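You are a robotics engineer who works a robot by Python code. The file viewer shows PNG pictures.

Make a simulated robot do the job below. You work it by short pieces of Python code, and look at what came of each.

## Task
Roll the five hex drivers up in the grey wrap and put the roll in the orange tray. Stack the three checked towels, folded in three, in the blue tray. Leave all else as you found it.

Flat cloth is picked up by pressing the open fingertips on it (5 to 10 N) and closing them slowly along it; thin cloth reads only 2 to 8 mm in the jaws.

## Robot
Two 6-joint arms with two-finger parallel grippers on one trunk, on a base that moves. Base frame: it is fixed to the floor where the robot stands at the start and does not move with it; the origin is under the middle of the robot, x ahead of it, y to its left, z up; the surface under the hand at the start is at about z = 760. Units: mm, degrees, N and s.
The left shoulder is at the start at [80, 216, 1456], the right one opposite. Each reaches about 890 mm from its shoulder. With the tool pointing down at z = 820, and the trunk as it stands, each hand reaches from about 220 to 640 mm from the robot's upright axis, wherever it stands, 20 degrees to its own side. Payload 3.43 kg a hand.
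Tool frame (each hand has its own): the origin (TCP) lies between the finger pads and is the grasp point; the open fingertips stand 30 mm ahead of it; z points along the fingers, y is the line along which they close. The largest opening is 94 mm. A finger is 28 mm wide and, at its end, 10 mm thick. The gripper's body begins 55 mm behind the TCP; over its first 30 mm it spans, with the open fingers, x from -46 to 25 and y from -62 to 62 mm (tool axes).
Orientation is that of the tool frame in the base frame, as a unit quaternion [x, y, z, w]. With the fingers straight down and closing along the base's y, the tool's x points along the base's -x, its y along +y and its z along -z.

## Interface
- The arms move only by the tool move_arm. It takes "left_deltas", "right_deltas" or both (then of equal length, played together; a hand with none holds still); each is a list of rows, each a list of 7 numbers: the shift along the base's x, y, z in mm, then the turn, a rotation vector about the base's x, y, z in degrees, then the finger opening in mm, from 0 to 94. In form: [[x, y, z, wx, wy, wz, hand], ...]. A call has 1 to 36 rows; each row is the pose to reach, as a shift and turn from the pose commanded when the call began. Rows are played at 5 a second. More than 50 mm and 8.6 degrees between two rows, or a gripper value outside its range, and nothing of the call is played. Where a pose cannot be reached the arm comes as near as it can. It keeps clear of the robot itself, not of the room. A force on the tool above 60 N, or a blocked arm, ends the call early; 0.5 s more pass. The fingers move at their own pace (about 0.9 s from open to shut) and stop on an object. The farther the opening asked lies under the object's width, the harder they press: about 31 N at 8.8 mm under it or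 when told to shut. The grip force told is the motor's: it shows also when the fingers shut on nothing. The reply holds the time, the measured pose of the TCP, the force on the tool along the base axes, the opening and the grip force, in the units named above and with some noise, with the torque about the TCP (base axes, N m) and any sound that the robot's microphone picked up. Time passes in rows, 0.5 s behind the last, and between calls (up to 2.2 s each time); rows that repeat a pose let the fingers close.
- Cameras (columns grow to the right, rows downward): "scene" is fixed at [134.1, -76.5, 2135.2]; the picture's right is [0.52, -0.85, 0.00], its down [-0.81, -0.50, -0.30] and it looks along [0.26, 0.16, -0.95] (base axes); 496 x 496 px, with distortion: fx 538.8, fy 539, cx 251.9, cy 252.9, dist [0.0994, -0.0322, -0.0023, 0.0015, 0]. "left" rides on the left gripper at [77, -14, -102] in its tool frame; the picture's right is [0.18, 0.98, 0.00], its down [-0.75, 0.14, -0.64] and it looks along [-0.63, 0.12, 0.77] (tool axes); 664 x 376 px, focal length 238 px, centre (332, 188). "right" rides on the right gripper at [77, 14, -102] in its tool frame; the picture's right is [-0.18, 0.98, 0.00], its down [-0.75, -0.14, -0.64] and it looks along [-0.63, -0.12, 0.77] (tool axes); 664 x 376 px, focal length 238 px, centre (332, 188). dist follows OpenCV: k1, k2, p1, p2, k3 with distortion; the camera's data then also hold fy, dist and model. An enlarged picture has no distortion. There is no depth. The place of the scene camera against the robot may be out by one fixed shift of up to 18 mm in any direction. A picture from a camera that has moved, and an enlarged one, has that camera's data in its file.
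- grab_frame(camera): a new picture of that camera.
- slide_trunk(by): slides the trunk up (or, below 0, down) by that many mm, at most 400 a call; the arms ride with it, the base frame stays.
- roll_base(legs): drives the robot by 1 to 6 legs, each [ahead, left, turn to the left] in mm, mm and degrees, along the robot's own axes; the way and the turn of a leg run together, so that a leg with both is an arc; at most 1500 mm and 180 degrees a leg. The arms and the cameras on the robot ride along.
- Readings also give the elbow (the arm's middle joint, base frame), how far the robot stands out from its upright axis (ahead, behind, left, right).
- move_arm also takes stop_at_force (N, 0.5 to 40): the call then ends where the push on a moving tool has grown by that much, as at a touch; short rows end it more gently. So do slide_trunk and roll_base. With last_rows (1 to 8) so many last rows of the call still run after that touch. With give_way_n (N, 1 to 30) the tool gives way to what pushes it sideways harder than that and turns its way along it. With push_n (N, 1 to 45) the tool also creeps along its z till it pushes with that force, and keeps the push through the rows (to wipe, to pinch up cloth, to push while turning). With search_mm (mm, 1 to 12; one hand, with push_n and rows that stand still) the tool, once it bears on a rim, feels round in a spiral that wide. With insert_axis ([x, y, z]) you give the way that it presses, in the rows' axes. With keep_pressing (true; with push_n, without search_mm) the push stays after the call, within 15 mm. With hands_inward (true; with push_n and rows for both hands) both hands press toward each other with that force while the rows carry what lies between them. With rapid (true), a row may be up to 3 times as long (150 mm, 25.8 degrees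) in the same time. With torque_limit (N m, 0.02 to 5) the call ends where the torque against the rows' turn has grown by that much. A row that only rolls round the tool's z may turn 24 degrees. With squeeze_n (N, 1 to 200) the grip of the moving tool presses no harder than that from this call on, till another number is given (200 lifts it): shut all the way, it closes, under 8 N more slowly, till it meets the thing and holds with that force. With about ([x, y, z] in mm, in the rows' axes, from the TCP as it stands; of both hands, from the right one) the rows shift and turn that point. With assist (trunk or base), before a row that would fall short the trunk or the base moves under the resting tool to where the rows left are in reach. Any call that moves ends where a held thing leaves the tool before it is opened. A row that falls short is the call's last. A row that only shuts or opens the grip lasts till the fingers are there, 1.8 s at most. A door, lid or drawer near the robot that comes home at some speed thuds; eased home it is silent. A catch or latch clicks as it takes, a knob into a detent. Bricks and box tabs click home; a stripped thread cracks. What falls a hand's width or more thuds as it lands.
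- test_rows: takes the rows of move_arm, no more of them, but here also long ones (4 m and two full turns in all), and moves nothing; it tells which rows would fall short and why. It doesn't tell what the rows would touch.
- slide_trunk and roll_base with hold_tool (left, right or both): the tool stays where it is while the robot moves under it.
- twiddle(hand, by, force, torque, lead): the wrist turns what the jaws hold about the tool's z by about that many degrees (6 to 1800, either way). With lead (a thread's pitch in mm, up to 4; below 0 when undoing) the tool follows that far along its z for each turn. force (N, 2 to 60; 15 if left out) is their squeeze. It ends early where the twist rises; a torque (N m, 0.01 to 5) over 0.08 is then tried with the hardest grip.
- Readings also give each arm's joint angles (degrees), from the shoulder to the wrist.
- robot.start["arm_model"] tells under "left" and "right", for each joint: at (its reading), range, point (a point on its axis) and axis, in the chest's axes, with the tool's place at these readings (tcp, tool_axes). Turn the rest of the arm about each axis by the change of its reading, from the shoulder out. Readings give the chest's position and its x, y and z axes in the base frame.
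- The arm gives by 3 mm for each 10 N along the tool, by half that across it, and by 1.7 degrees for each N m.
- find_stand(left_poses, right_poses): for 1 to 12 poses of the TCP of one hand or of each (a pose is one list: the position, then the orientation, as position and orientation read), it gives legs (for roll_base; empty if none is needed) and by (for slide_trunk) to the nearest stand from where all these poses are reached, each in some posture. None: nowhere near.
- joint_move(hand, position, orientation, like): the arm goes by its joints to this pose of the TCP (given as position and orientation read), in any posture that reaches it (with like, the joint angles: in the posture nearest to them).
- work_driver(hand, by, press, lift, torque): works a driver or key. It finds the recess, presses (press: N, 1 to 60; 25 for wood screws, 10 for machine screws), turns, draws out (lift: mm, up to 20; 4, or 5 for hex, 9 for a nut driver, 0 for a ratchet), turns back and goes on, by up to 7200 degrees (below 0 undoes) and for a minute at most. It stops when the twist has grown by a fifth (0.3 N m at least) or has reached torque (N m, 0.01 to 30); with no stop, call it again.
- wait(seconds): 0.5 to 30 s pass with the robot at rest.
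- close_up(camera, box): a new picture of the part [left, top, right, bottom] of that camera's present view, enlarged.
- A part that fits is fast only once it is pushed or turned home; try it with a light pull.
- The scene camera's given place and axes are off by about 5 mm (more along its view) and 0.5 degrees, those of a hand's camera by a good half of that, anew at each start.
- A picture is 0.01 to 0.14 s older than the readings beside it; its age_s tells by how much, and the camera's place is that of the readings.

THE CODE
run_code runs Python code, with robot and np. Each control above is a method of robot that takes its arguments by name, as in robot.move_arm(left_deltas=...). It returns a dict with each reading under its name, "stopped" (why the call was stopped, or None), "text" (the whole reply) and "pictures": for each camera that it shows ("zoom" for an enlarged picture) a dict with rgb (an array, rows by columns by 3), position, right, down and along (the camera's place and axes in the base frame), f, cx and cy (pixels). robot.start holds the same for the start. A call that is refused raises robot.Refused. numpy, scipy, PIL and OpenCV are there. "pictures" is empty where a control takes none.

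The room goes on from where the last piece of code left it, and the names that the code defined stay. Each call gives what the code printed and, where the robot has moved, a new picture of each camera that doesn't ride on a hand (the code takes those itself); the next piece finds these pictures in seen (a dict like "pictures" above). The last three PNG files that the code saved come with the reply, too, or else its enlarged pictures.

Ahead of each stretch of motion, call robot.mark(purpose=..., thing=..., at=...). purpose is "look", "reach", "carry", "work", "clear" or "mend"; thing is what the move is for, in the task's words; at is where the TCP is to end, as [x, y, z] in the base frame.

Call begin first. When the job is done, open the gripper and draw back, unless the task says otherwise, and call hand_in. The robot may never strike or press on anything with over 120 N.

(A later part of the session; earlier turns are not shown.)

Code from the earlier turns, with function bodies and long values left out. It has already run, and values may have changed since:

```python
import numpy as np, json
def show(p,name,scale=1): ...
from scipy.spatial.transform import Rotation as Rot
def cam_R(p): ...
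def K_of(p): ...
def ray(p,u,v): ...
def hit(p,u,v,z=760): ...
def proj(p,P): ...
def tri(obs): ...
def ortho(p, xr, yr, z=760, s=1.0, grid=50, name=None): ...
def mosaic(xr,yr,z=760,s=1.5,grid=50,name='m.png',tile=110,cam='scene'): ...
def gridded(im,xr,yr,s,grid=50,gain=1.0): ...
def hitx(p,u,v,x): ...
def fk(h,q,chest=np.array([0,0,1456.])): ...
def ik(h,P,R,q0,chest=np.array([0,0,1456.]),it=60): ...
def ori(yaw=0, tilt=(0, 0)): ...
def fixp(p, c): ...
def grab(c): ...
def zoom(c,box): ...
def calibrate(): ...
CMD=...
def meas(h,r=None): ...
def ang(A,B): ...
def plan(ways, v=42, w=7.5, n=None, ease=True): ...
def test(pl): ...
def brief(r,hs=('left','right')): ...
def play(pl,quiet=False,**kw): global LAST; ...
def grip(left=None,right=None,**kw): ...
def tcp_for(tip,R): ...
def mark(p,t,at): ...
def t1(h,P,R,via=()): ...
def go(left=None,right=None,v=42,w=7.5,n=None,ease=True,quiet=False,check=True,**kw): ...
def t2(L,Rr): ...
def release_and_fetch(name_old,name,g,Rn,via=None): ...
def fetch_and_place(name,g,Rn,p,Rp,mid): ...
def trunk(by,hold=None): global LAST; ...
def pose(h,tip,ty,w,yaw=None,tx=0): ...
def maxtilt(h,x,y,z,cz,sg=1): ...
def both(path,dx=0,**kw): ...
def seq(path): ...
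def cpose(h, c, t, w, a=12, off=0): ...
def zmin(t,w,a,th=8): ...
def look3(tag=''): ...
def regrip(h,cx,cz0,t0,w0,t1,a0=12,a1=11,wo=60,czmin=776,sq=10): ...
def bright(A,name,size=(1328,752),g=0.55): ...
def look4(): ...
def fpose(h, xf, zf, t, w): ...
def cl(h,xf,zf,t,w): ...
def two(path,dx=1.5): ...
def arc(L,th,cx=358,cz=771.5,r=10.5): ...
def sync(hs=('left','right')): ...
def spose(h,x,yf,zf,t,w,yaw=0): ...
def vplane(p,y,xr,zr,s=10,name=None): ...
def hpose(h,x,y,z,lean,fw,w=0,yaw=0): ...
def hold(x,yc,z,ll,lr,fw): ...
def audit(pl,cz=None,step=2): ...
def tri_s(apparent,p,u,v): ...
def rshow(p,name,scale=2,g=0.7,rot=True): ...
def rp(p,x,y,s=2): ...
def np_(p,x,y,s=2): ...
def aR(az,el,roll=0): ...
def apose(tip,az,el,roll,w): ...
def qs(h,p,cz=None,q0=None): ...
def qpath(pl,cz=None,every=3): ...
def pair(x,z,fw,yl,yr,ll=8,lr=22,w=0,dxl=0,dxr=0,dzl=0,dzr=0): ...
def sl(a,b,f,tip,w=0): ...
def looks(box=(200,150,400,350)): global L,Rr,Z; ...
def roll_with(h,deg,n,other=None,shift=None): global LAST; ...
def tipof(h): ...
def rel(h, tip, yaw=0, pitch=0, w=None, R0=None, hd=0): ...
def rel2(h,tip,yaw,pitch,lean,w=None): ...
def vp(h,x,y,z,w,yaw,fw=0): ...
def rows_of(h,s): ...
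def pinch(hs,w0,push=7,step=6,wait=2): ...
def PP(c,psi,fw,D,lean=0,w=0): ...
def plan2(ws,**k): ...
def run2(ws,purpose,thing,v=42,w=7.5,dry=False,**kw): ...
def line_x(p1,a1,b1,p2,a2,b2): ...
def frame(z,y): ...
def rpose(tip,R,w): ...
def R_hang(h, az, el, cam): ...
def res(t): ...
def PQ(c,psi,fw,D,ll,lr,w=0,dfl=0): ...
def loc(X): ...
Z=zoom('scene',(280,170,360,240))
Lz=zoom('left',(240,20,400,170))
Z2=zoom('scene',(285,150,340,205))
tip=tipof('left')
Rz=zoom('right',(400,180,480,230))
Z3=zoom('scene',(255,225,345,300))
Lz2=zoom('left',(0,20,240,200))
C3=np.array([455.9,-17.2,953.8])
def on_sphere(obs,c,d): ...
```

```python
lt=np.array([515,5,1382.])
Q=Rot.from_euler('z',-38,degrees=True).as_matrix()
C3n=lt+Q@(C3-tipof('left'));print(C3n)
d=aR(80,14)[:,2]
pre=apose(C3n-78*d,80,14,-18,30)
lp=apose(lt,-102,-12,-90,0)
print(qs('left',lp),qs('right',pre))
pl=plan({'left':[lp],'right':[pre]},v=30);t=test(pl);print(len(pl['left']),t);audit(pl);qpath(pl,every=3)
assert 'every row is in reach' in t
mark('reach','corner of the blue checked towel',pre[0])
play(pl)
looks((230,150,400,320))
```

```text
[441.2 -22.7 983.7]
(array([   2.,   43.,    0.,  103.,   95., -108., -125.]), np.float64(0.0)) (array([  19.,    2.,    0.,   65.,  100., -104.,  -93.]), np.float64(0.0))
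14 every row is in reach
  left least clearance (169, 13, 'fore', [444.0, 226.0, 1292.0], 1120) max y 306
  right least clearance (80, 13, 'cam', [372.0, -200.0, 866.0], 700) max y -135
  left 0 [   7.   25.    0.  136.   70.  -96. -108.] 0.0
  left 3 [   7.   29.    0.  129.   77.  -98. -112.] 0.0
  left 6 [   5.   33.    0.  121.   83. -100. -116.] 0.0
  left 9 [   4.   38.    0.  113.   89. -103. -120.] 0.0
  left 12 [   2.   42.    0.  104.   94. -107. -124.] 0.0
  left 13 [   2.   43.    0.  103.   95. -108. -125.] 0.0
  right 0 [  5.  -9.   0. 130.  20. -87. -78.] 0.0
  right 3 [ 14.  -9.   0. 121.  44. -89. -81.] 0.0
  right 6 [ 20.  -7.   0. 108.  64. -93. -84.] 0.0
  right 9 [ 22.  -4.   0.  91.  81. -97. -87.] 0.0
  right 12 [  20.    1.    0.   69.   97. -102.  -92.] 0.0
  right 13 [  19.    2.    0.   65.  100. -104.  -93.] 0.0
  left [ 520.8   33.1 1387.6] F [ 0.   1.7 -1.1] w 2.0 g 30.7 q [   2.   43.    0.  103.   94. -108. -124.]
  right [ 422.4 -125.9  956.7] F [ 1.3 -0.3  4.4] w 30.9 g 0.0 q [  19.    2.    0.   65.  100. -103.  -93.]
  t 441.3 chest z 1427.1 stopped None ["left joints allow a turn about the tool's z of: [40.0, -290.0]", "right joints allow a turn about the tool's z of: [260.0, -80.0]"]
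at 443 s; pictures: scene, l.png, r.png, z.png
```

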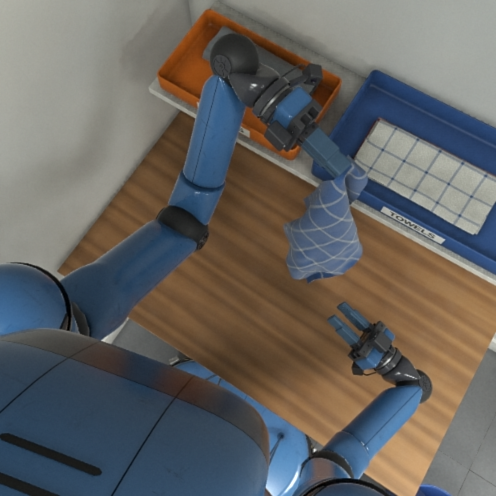

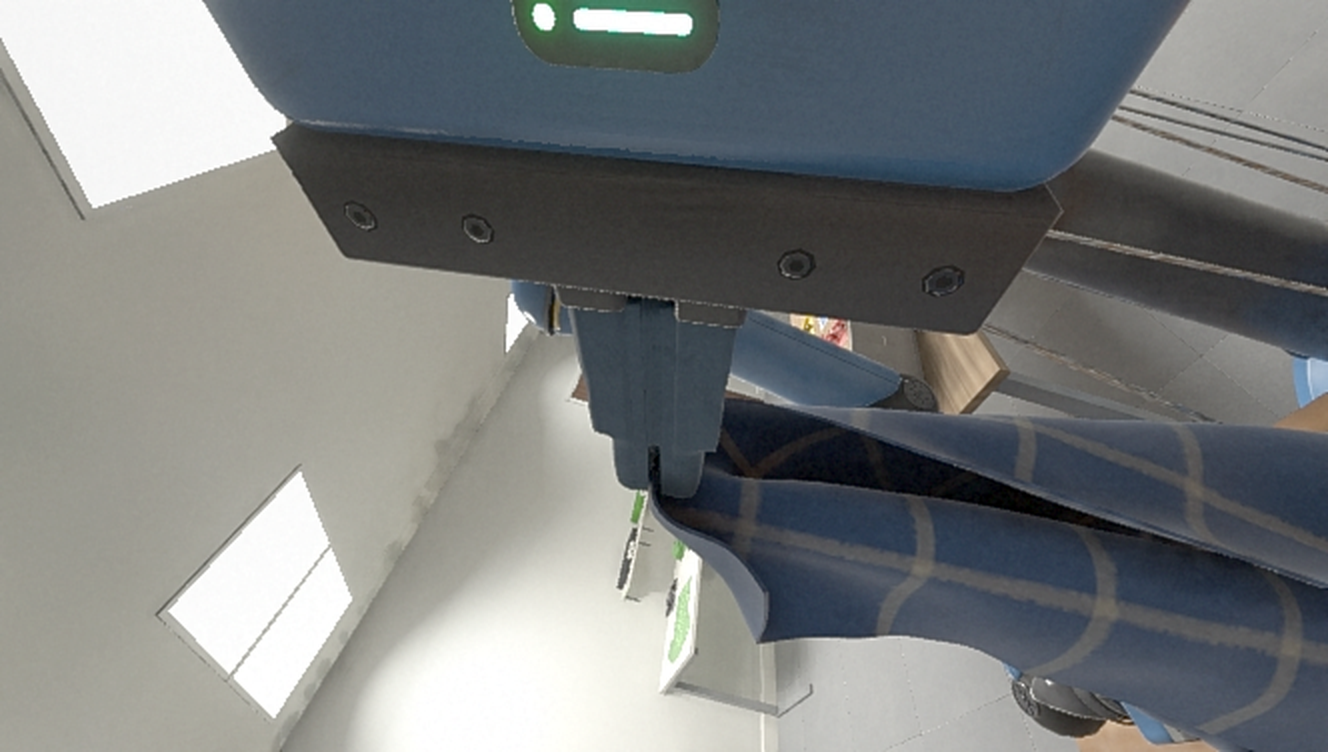

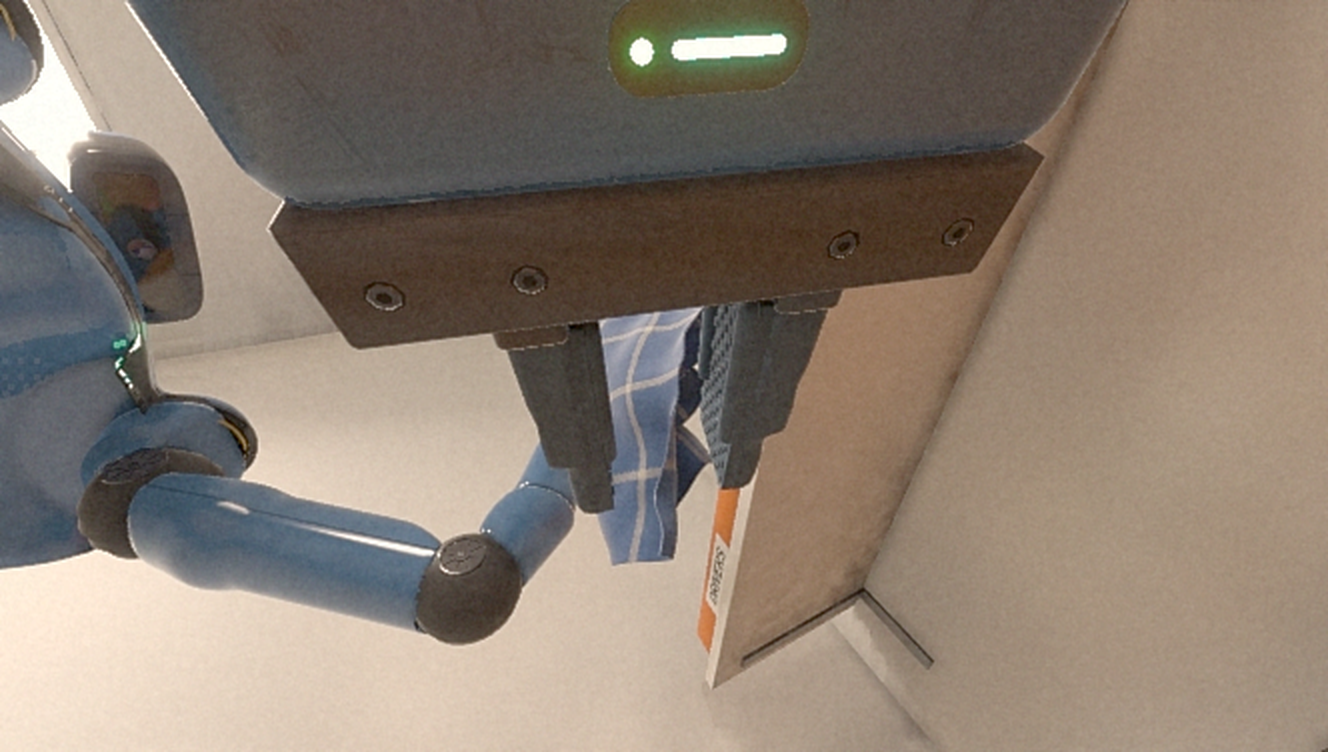

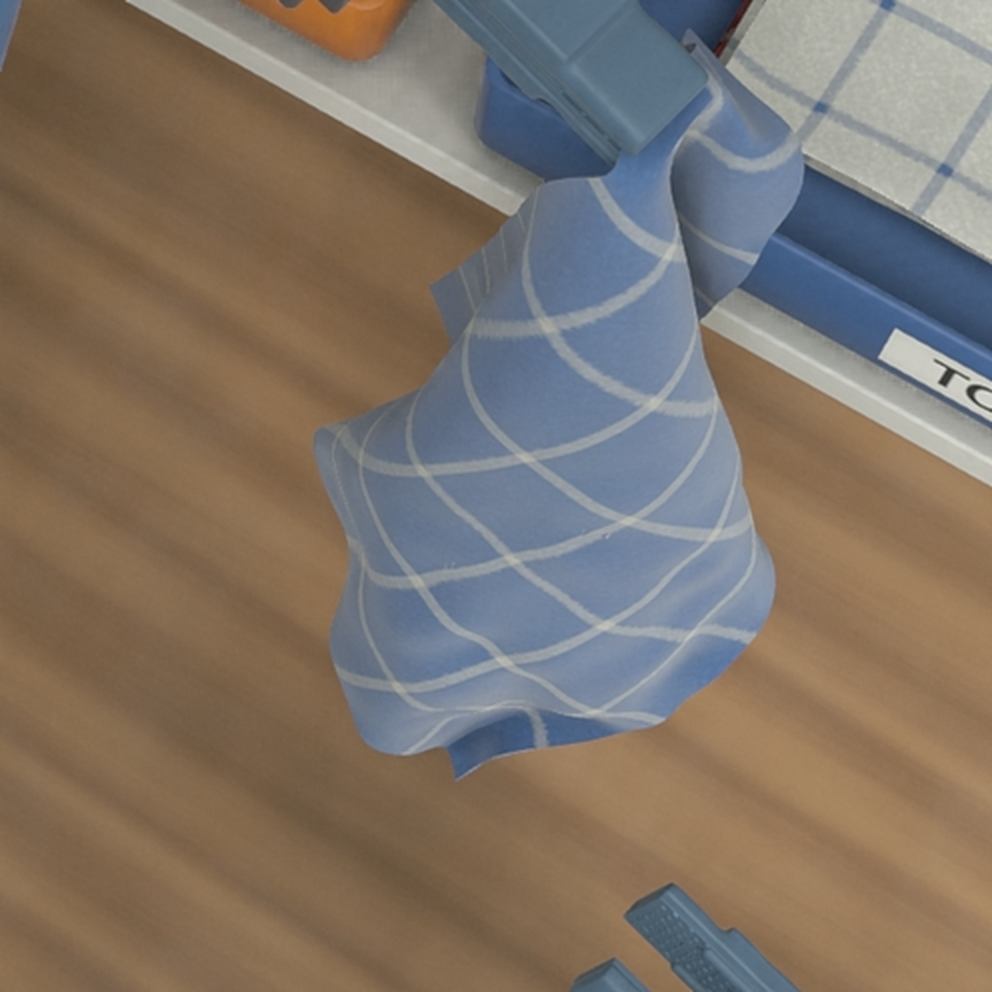

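```python
Rz=zoom('right',(280,70,400,190)); rshow(Rz,'r.png',2,0.6)
Z3=zoom('scene',(280,245,350,300)); rshow(Z3,'z3.png',2,0.7,False)
```

```text
at 443 s; pictures: r.png, z3.png
```

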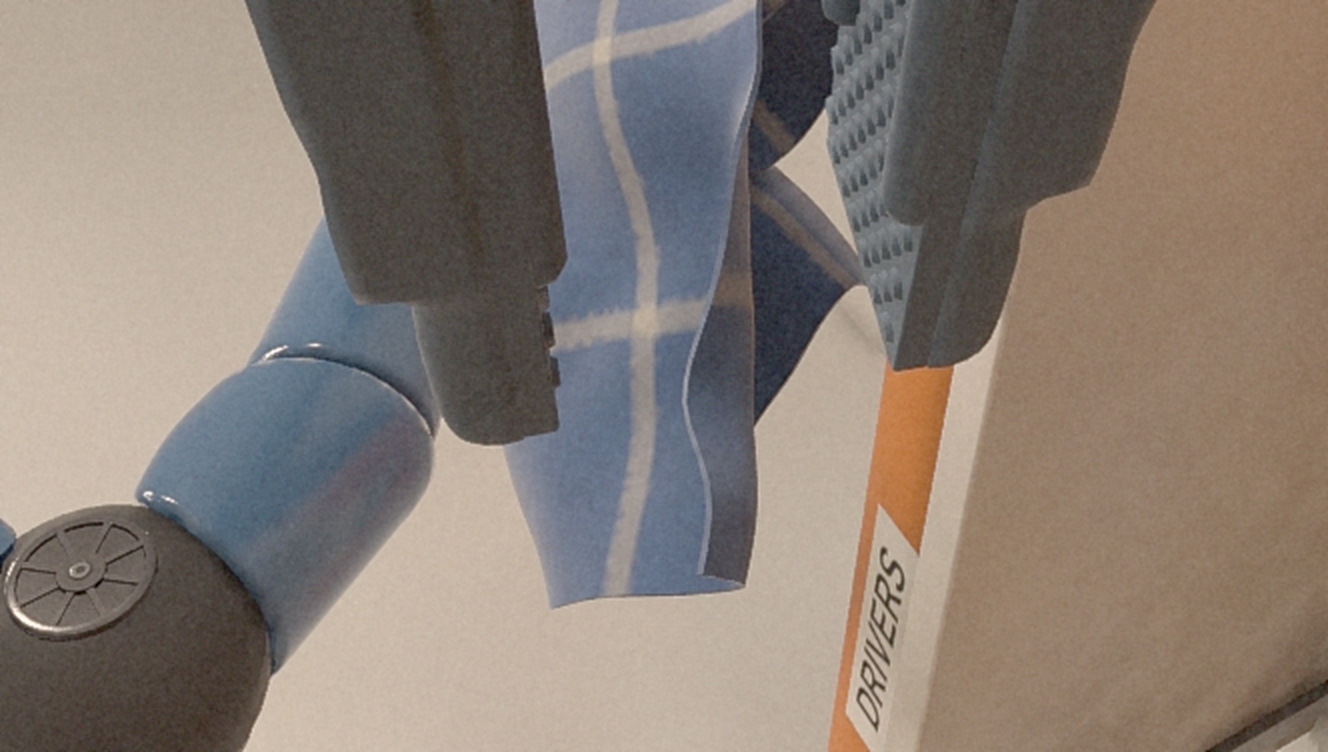

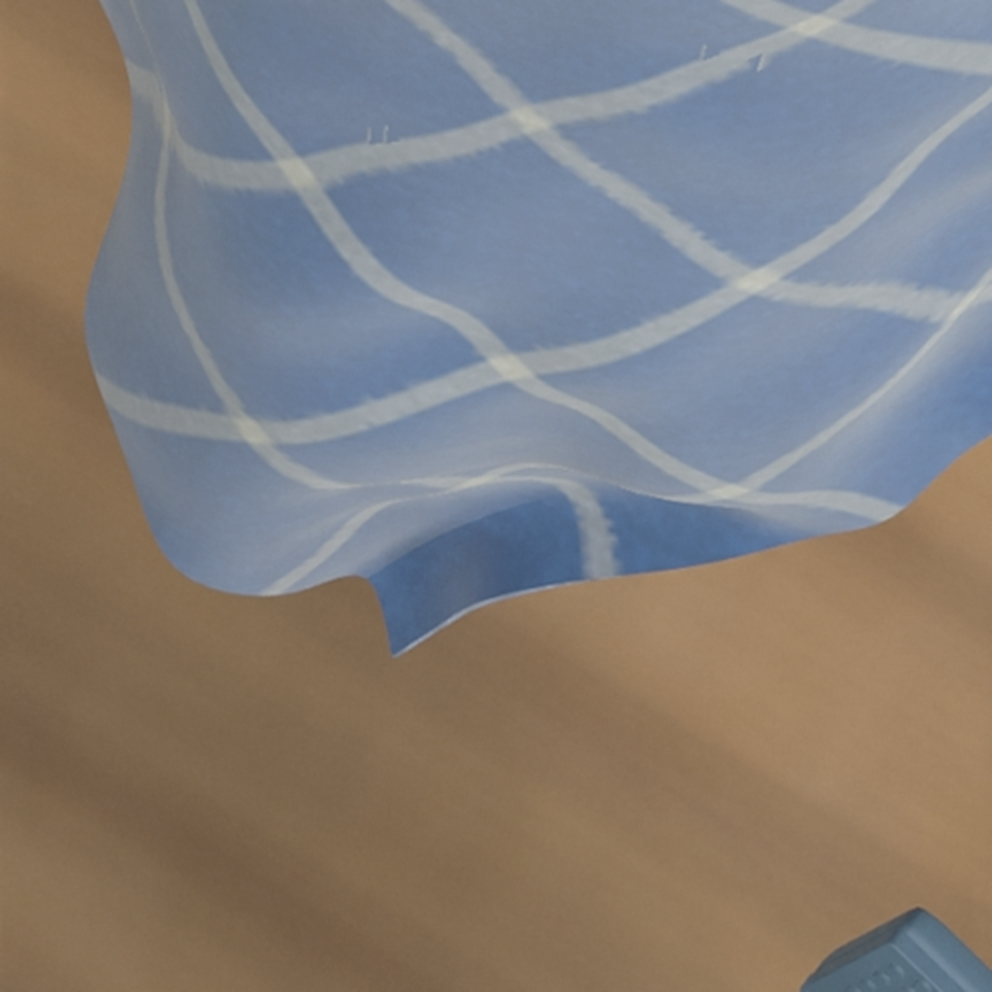

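```python
P,R=meas('right')
pts={}
for nm,a,b in [('corner',(701,573),(395,656)),('long1',(703,314),(601,576)),('longmid',(700,460),(480,605)),('fold',(746,585),(368,577)),('short1',(617,596),(268,595)),('long2',(757,20),(897,513))]:
    X,e=tri([rp(Rz,*a),np_(Z3,*b)]);pts[nm]=X;print(nm,X,np.round(e,1),loc(X))
```

```text
corner [442.  -17.1 984.4] [0.7 0.7] [  0.4   0.2 114. ]
long1 [ 459.   -37.1 1014.5] [3.1 3.1] [-37.6  -8.6 105.2]
longmid [450.4 -23.8 998.7] [2.5 2.5] [-16.9  -4.  112.5]
fold [450.6  -7.4 985.7] [0.5 0.5] [ -0.3  -6.6 125. ]
short1 [436.1   3.4 999.6] [0.7 0.7] [ -6.2  12.4 136.2]
long2 [ 482.2  -69.5 1042.8] [3.4 3.4] [-79.  -25.1  85.4]
at 443 s; pictures: none, as the robot has not moved
```

```python
P,R=meas('right');R0=CMD['right'][1]
tipg=P+R@[-8,-3,135]
g=rpose(tipg,R0,28);m=rpose(tipg-40*R0[:,2],R0,28)
mark('reach','corner of the blue checked towel',g[0])
go(right=[m,g],v=[32,20])
Rz=zoom('right',(280,90,400,210)); rshow(Rz,'r.png',2,0.6)
Z3=zoom('scene',(285,250,345,305)); rshow(Z3,'z3.png',2,0.7,False)
```

```text
right [445.4 -28.  987.8] F [1.9 0.4 4. ] w 27.9 g 0.0 q [  1.  -0.   0.  74. 106. -86. -90.]
  t 444.1 chest z 1427.1 stopped None ["right joints allow a turn about the tool's z of: [260.0, -80.0]"]
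at 444 s; pictures: scene, r.png, z3.png
```

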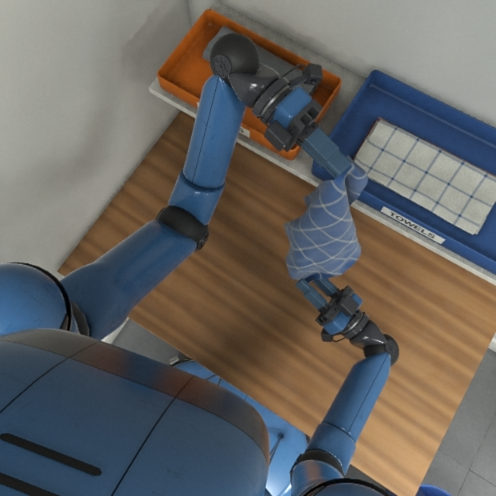

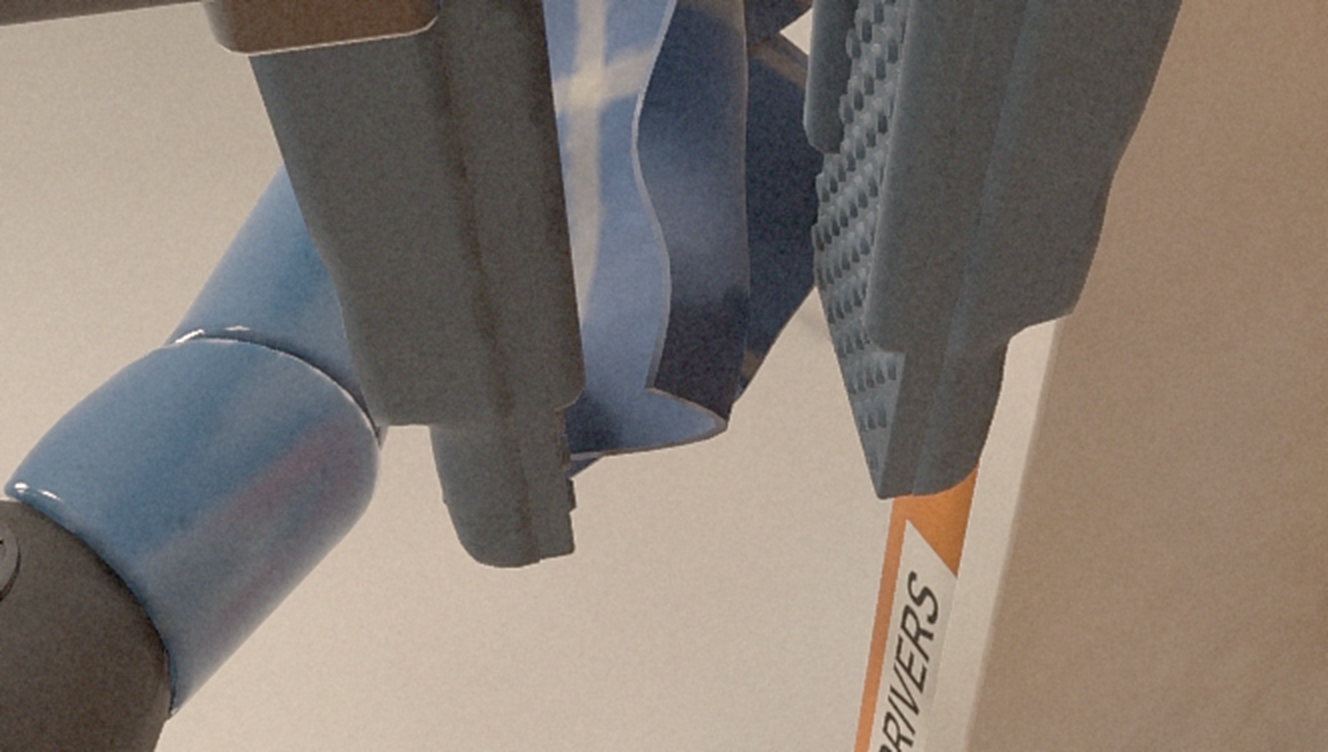

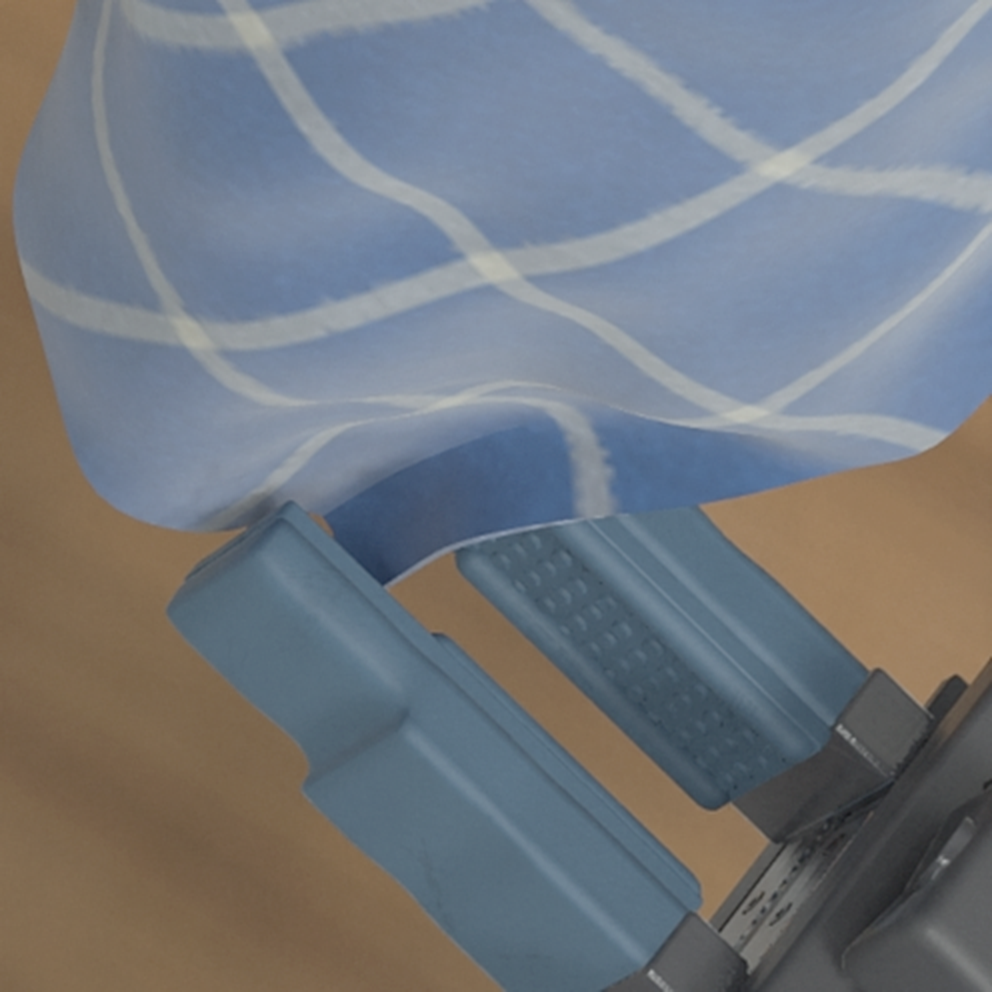

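```python
grip(right=0)
Rz=zoom('right',(280,90,400,210)); rshow(Rz,'r.png',2,0.6)
Z3=zoom('scene',(285,250,345,305)); rshow(Z3,'z3.png',2,0.7,False)
```

```text
right [445.6 -28.2 988.5] F [1.6 1.3 3.3] w 2.0 g 31.1 q [  1.  -0.   0.  74. 106. -86. -90.]
  t 444.9 chest z 1427.1 stopped None ["right joints allow a turn about the tool's z of: [260.0, -80.0]"]
at 446 s; pictures: scene, r.png, z3.png
```

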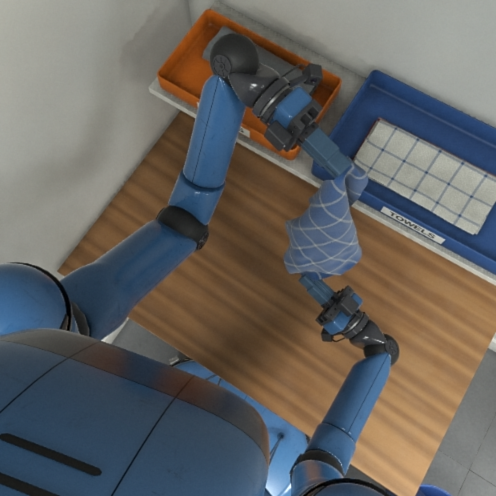

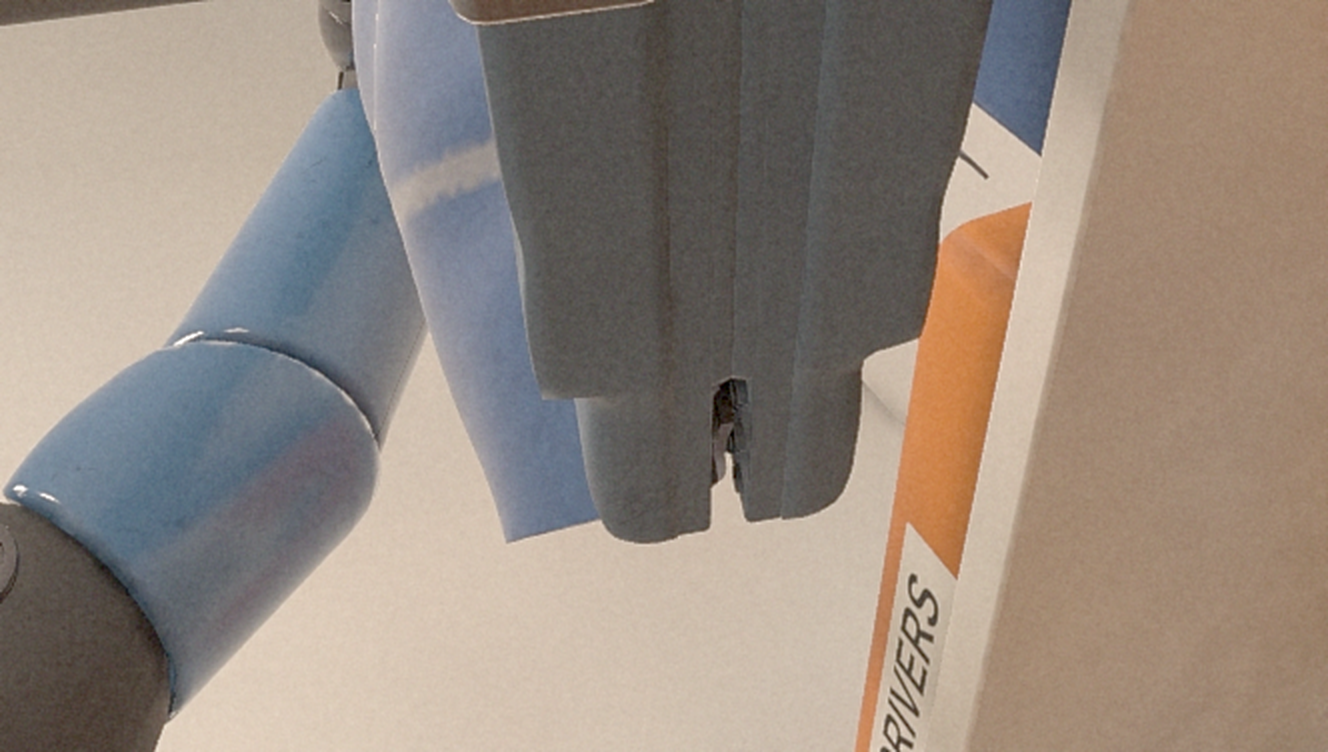

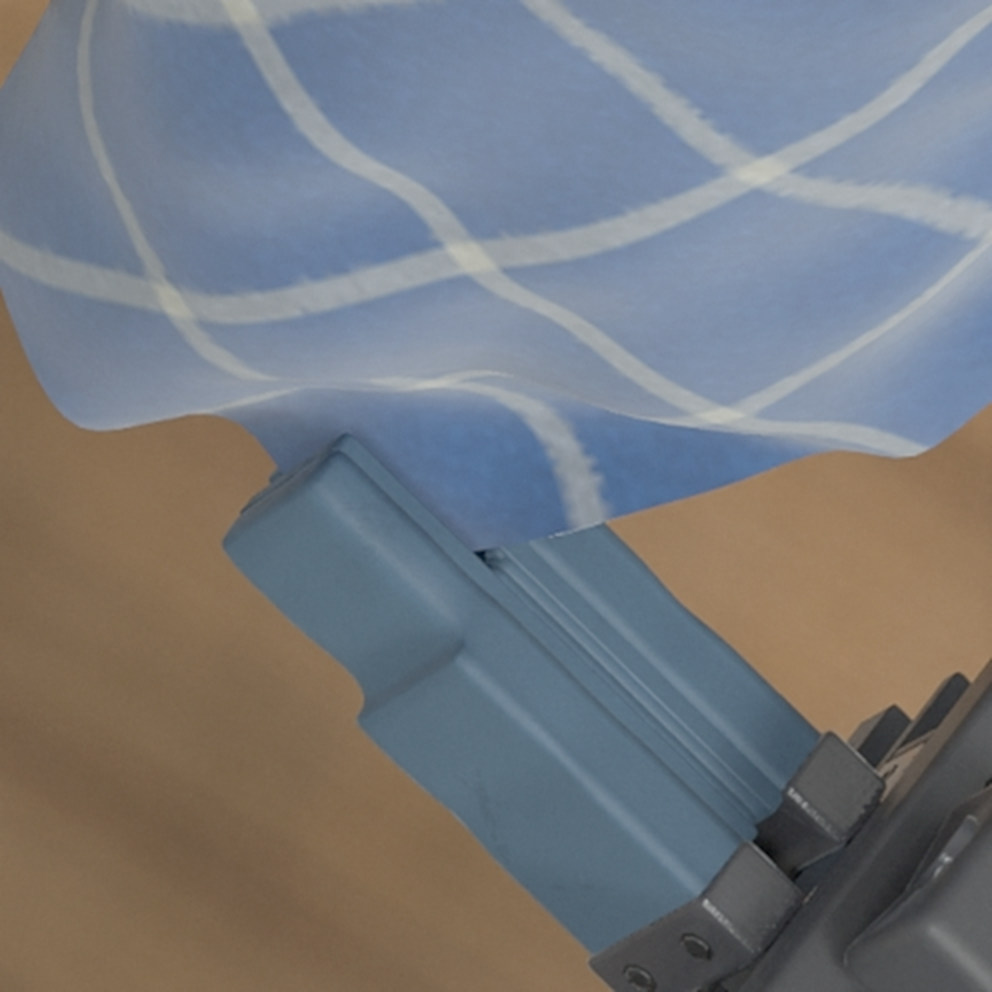

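```python
print([j['range'] for j in robot.start['arm_model']['right']['joints']] if 'joints' in robot.start['arm_model']['right'] else robot.start['arm_model']['right'])
print(tipof('right'),tipof('left'))
q0=np.array([2,10,0,125,20,-100,-78.])
for z in(1300,1340,1380):
  for az,el in((0,-50),(0,-35),(20,-45),(30,-30),(45,-40),(60,-45),(60,-20),(-20,-45)):
    print(z,az,el,qs('right',apose((500,-60,z),az,el,90,0),1427,q0))
```

```text
{'at': [-25.31, 23.7, 0.0, 72.45, 0.01, -96.24, 25.39], 'range': [[-107.0, 107.0], [-66.0, 124.0], [0.0, 0.0], [2.0, 147.0], [-164.0, 164.0], [-115.0, 115.0], [-172.0, 172.0]], 'point': [[79.7, -215.7, 102.1], [79.7, -215.7, 0.2], [119.2, -197.0, -99.3], [242.1, -138.9, -316.8], [337.0, -94.0, -342.6], [531.0, -2.2, -319.5], [531.0, -2.3, -389.5]], 'axis': [[0.0002, 0.0001, -1.0], [0.4276, -0.904, 0.0], [0.0, 0.0, 0.0], [0.4276, -0.904, 0.0], [0.8987, 0.4251, 0.1074], [0.4276, -0.904, -0.0001], [-0.0012, -0.0005, -1.0]], 'slides': [False, False, False, False, False, False, False], 'tcp': [530.8, -2.3, -524.5], 'tool_axes': [[-1.0, 0.0013, 0.0012], [0.0013, 1.0, -0.0005], [-0.0012, -0.0005, -1.0]]}
[451.    0.2 996.3] [ 515.    5. 1382.]
1300 0 -50 (array([ -32.,   40.,    0.,  140.,  -32., -115.,  -90.]), np.float64(125.8))
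1300 0 -35 (array([ -34.,   28.,    0.,  145.,  -32., -115.,  -86.]), np.float64(22.2))
1300 20 -45 (array([ -21.,   36.,    0.,  146.,   -1., -115.,  -90.]), np.float64(108.9))
1300 30 -30 (array([ -12.,   23.,    0.,  147.,   16., -113.,  -92.]), np.float64(21.7))
1300 45 -40 (array([  -5.,   32.,    0.,  142.,   37., -115.,  -94.]), np.float64(53.5))
1300 60 -45 (array([  -1.,   37.,    0.,  134.,   52., -115., -100.]), np.float64(75.4))
1300 60 -20 (array([   7.,   20.,    0.,  138.,   61., -100., -110.]), np.float64(0.0))
1300 -20 -45 (array([ -40.,   38.,    0.,  134.,  -53., -115.,  -80.]), np.float64(75.1))
1340 0 -50 (array([ -33.,   49.,    0.,  139.,  -39., -115.,  -98.]), np.float64(157.1))
1340 0 -35 (array([ -35.,   37.,    0.,  145.,  -36., -115.,  -91.]), np.float64(57.1))
1340 20 -45 (array([ -21.,   46.,    0.,  147.,   -1., -115.,  -90.]), np.float64(164.2))
1340 30 -30 (array([ -12.,   32.,    0.,  147.,   18., -115.,  -89.]), np.float64(28.2))
1340 45 -40 (array([  -5.,   41.,    0.,  142.,   42., -115.,  -88.]), np.float64(83.7))
1340 60 -45 (array([  -1.,   45.,    0.,  133.,   57., -115.,  -93.]), np.float64(93.5))
1340 60 -20 (array([   7.,   27.,    0.,  139.,   63., -104., -103.]), np.float64(0.0))
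1340 -20 -45 (array([ -40.,   45.,    0.,  132.,  -58., -115.,  -87.]), np.float64(92.8))
1380 0 -50 (array([ -34.,   57.,    0.,  137.,  -47., -115., -106.]), np.float64(177.5))
1380 0 -35 (array([ -35.,   45.,    0.,  144.,  -40., -115.,  -97.]), np.float64(87.0))
1380 20 -45 (array([ -21.,   56.,    0.,  147.,   -2., -115.,  -91.]), np.float64(217.3))
1380 30 -30 (array([ -12.,   42.,    0.,  147.,   20., -115.,  -86.]), np.float64(68.9))
1380 45 -40 (array([  -4.,   49.,    0.,  140.,   47., -115.,  -81.]), np.float64(107.5))
1380 60 -45 (array([  -0.,   52.,    0.,  130.,   62., -115.,  -87.]), np.float64(106.5))
1380 60 -20 (array([   7.,   35.,    0.,  138.,   64., -107.,  -97.]), np.float64(0.0))
1380 -20 -45 (array([ -41.,   52.,    0.,  130.,  -63., -115.,  -93.]), np.float64(105.5))
at 446 s; pictures: none, as the robot has not moved
```

```python
WR=[apose((465,-80,1070),76,10,8,0),apose((485,-120,1215),67,0,46,0),apose((505,-70,1330),58,-10,75,0),apose((515,10,1385),48,-16,90,0)]
WL=[apose((497,115,1340),-90,-12,-90,0),apose((475,195,1245),-76,-6,-88,0),apose((462,190,1150),-68,2,-82,0),apose((452,170,1085),-62,8,-75,0)]
pl=plan({'left':WL,'right':WR},v=36);t=test(pl);print(len(pl['left']),t);audit(pl);qpath(pl,every=3)
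print([round(np.linalg.norm((a[0]+30*a[1][:,2])-(b[0]+30*b[1][:,2]))) for a,b in zip(pl['left'],pl['right'])])
```

```text
18 every row is in reach
  left least clearance (86, 12, 'cam', [494.0, 342.0, 1163.0], 1100) max y 470
  right least clearance (96, 6, 'hand', [444.0, -201.0, 1125.0], 1100) max y -3
  left 0 [   4.   42.    0.  105.   95. -108. -124.] 0.0
  left 3 [  16.   34.    0.  112.   98. -109. -124.] 0.0
  left 6 [  25.   26.    0.  115.   99. -109. -129.] 0.0
  left 9 [  31.   16.    0.  116.   97. -107. -136.] 0.0
  left 12 [  33.    5.    0.  113.   96. -102. -146.] 0.0
  left 15 [  33.   -4.    0.  106.   97.  -96. -155.] 0.0
  left 17 [  31.   -8.    0.  102.   98.  -93. -160.] 0.0
  right 0 [  4.  -1.   0.  76. 104. -87. -91.] 0.0
  right 3 [ 15.  -2.   0.  91. 100. -91. -97.] 0.0
  right 6 [  19.   -1.    0.  107.   95.  -91. -100.] 0.0
  right 9 [  21.    2.    0.  121.   89.  -89. -102.] 0.0
  right 12 [ 15.  12.   0. 134.  75. -89. -98.] 0.0
  right 15 [  1.  25.   0. 142.  52. -95. -93.] 0.0
  right 17 [ -12.   32.    0.  143.   36. -101.  -94.] 0.0
[378, 360, 348, 338, 328, 321, 318, 318, 318, 317, 313, 309, 309, 314, 324, 331, 340, 346]
at 446 s; pictures: scene
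```

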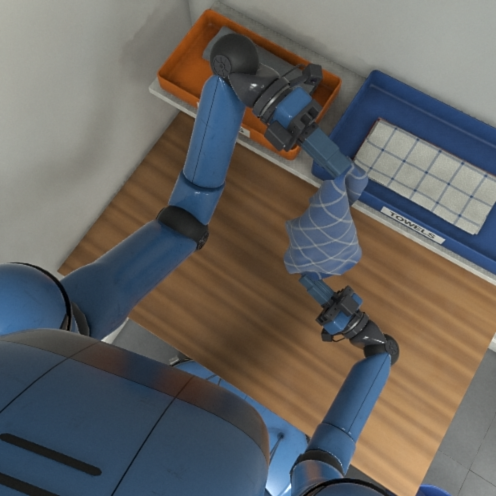

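```python
mark('carry','blue checked towel',WR[-1][0])
r=play(pl)
if not r['stopped'] and r['right_width']>1.2:
    e=apose((415,205,1010),-56,10,-5,30)
    a=(CMD['left'][0],CMD['left'][1],30)
    m=apose((436,192,1062),-60,9,-55,30)
    save=[x for x in CMD['left']];CMD['left'][2]=30
    p2=plan({'left':[m,e]},v=30);CMD['left']=save
    p2['left']=[a]+p2['left']
    t=test(p2);print(t);audit(p2)
    assert 'every row is in reach' in t
    mark('clear','blue checked towel',e[0])
    play(p2)
looks((210,130,400,320))
```

```text
left [ 436.6  195.8 1079.4] F [-0.3  1.9 -1.3] w 1.8 g 31.2 q [  31.   -8.    0.  103.   98.  -92. -160.]
  right [ 495.1  -11.  1392.3] F [ 0.1 -0.6  2.6] w 2.0 g 31.1 q [ -12.   31.    0.  143.   36. -101.  -93.]
  t 449.7 chest z 1427.1 stopped None ["left joints allow a turn about the tool's z of: [10.0, -330.0]", "right joints allow a turn about the tool's z of: [260.0, -70.0]"]
every row is in reach
  left least clearance (124, 11, 'cam', [344.0, 298.0, 910.0], 700) max y 446
  left [ 397.3  229.5 1003.9] F [ 0.3  1.2 -0.9] w 29.8 g 0.2 q [  42.  -11.    0.   90.   98.  -99. -104.]
  t 453.7 chest z 1427.1 stopped None ["left joints allow a turn about the tool's z of: [60.0, -270.0]"]
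at 457 s; pictures: scene, l.png, r.png, z.png
```

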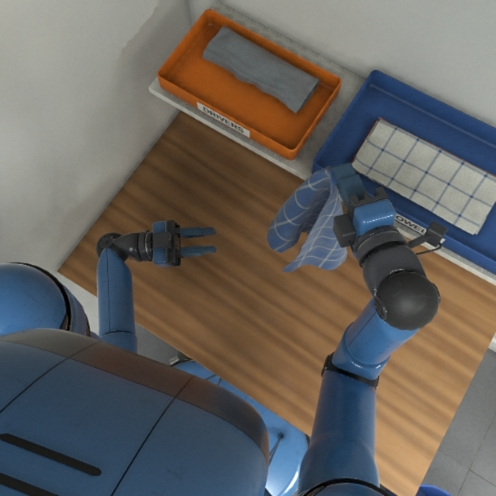

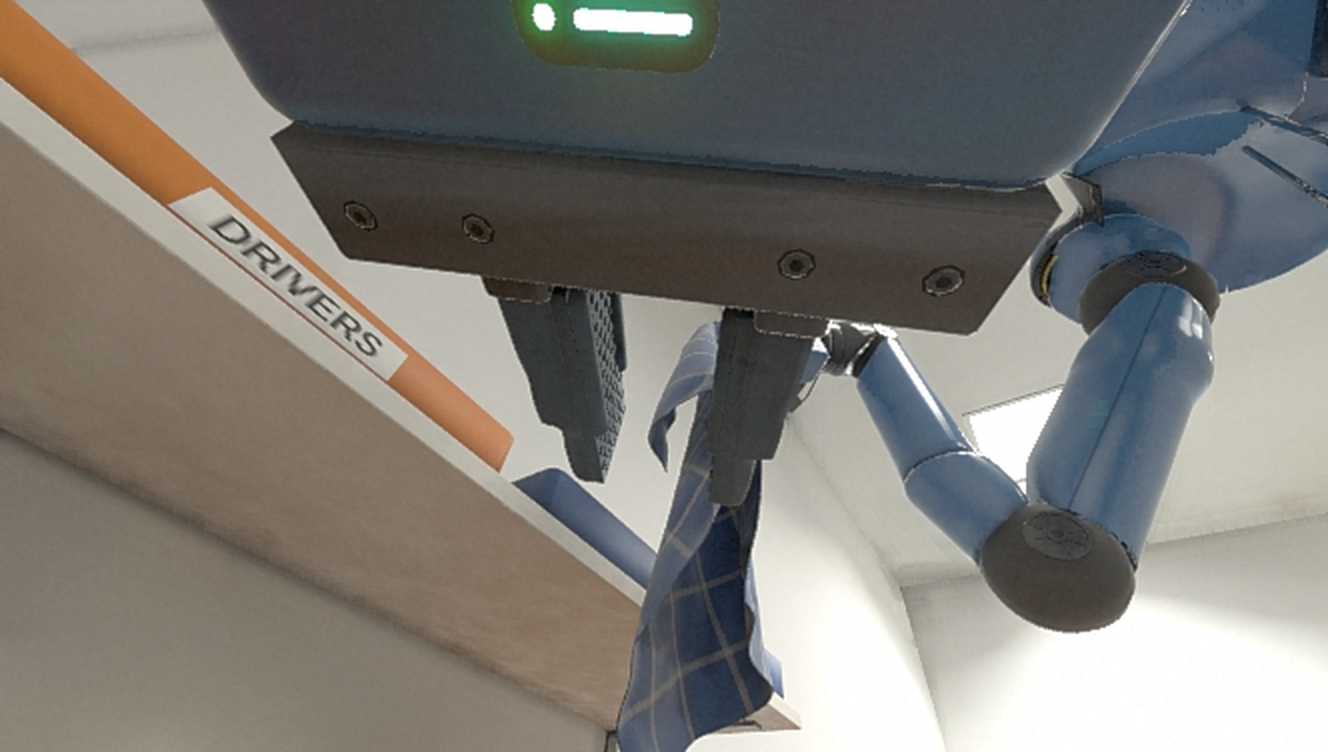

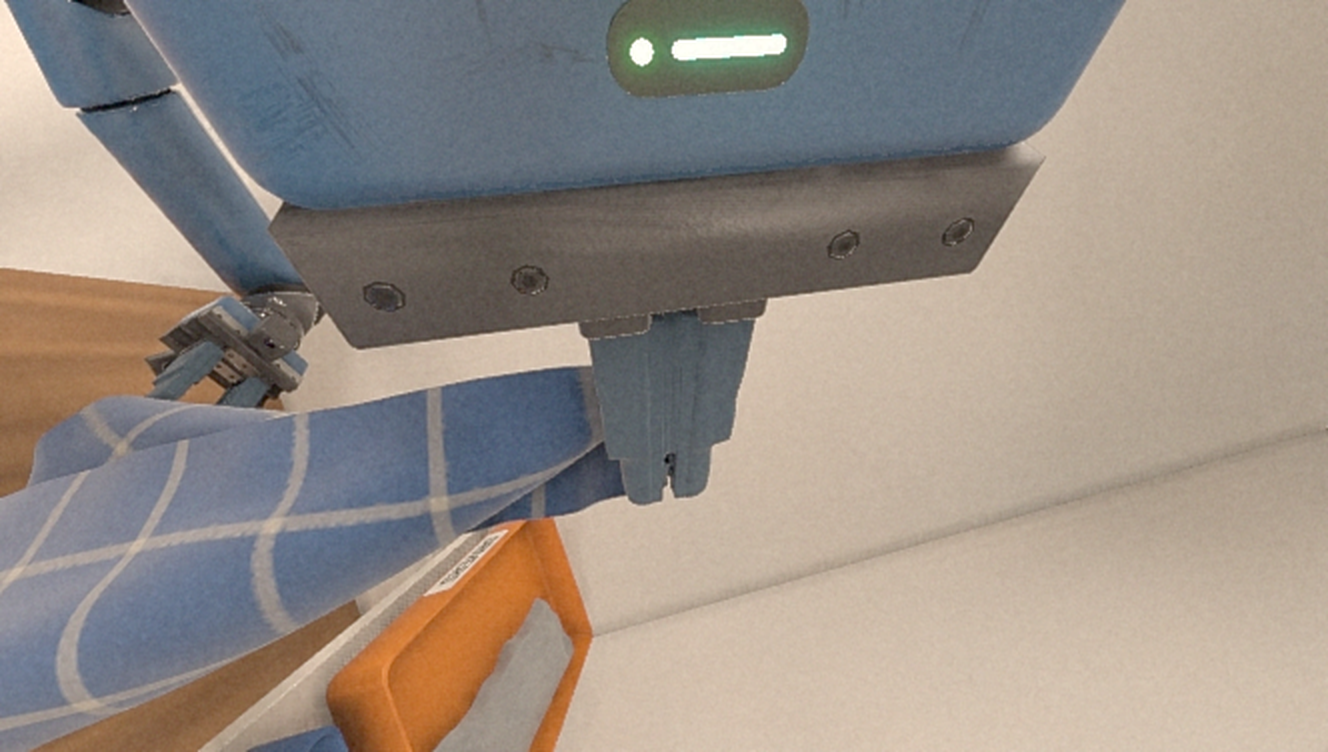

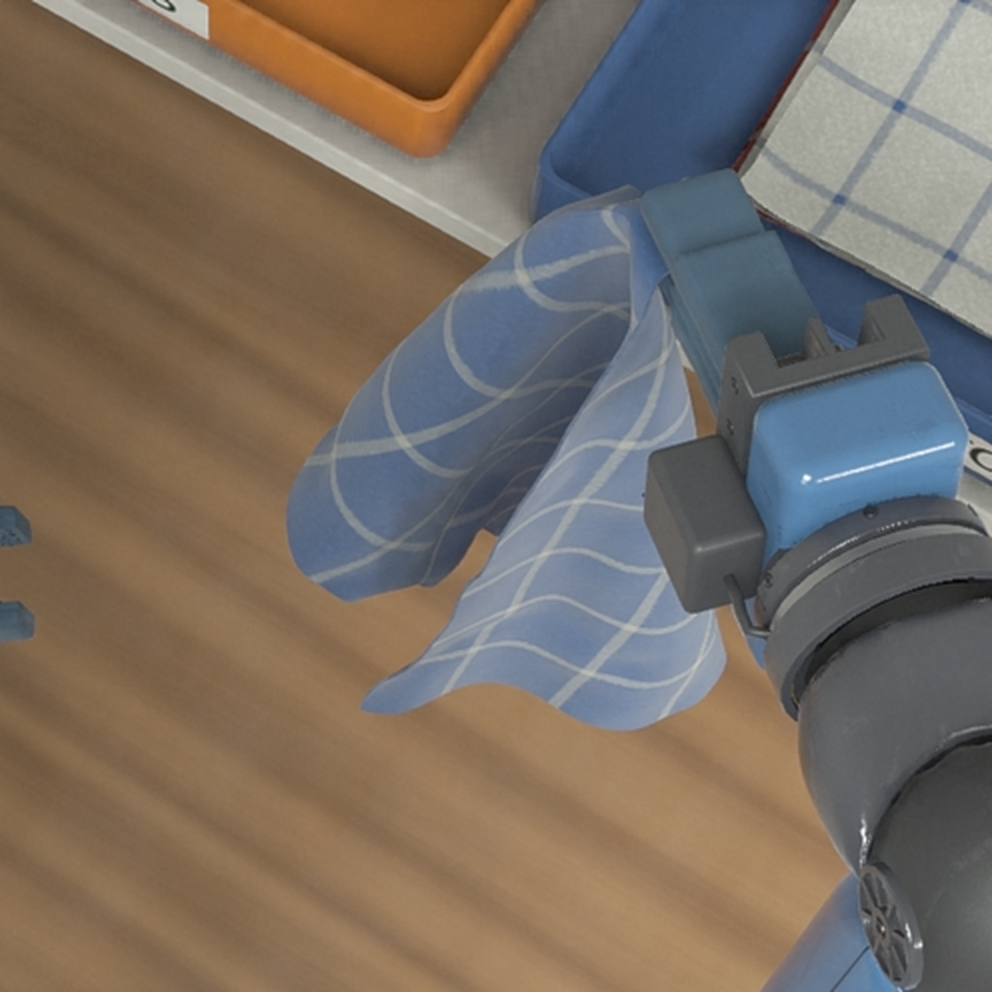

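```python
Lz=zoom('left',(220,0,420,170)); rshow(Lz,'lz.png',2,0.6)
Z3=zoom('scene',(265,215,355,290)); rshow(Z3,'z3.png',2,0.7,False)
Rz=zoom('right',(430,0,664,200)); rshow(Rz,'r.png',2,0.7)
```

```text
at 462 s; pictures: lz.png, z3.png, r.png
```

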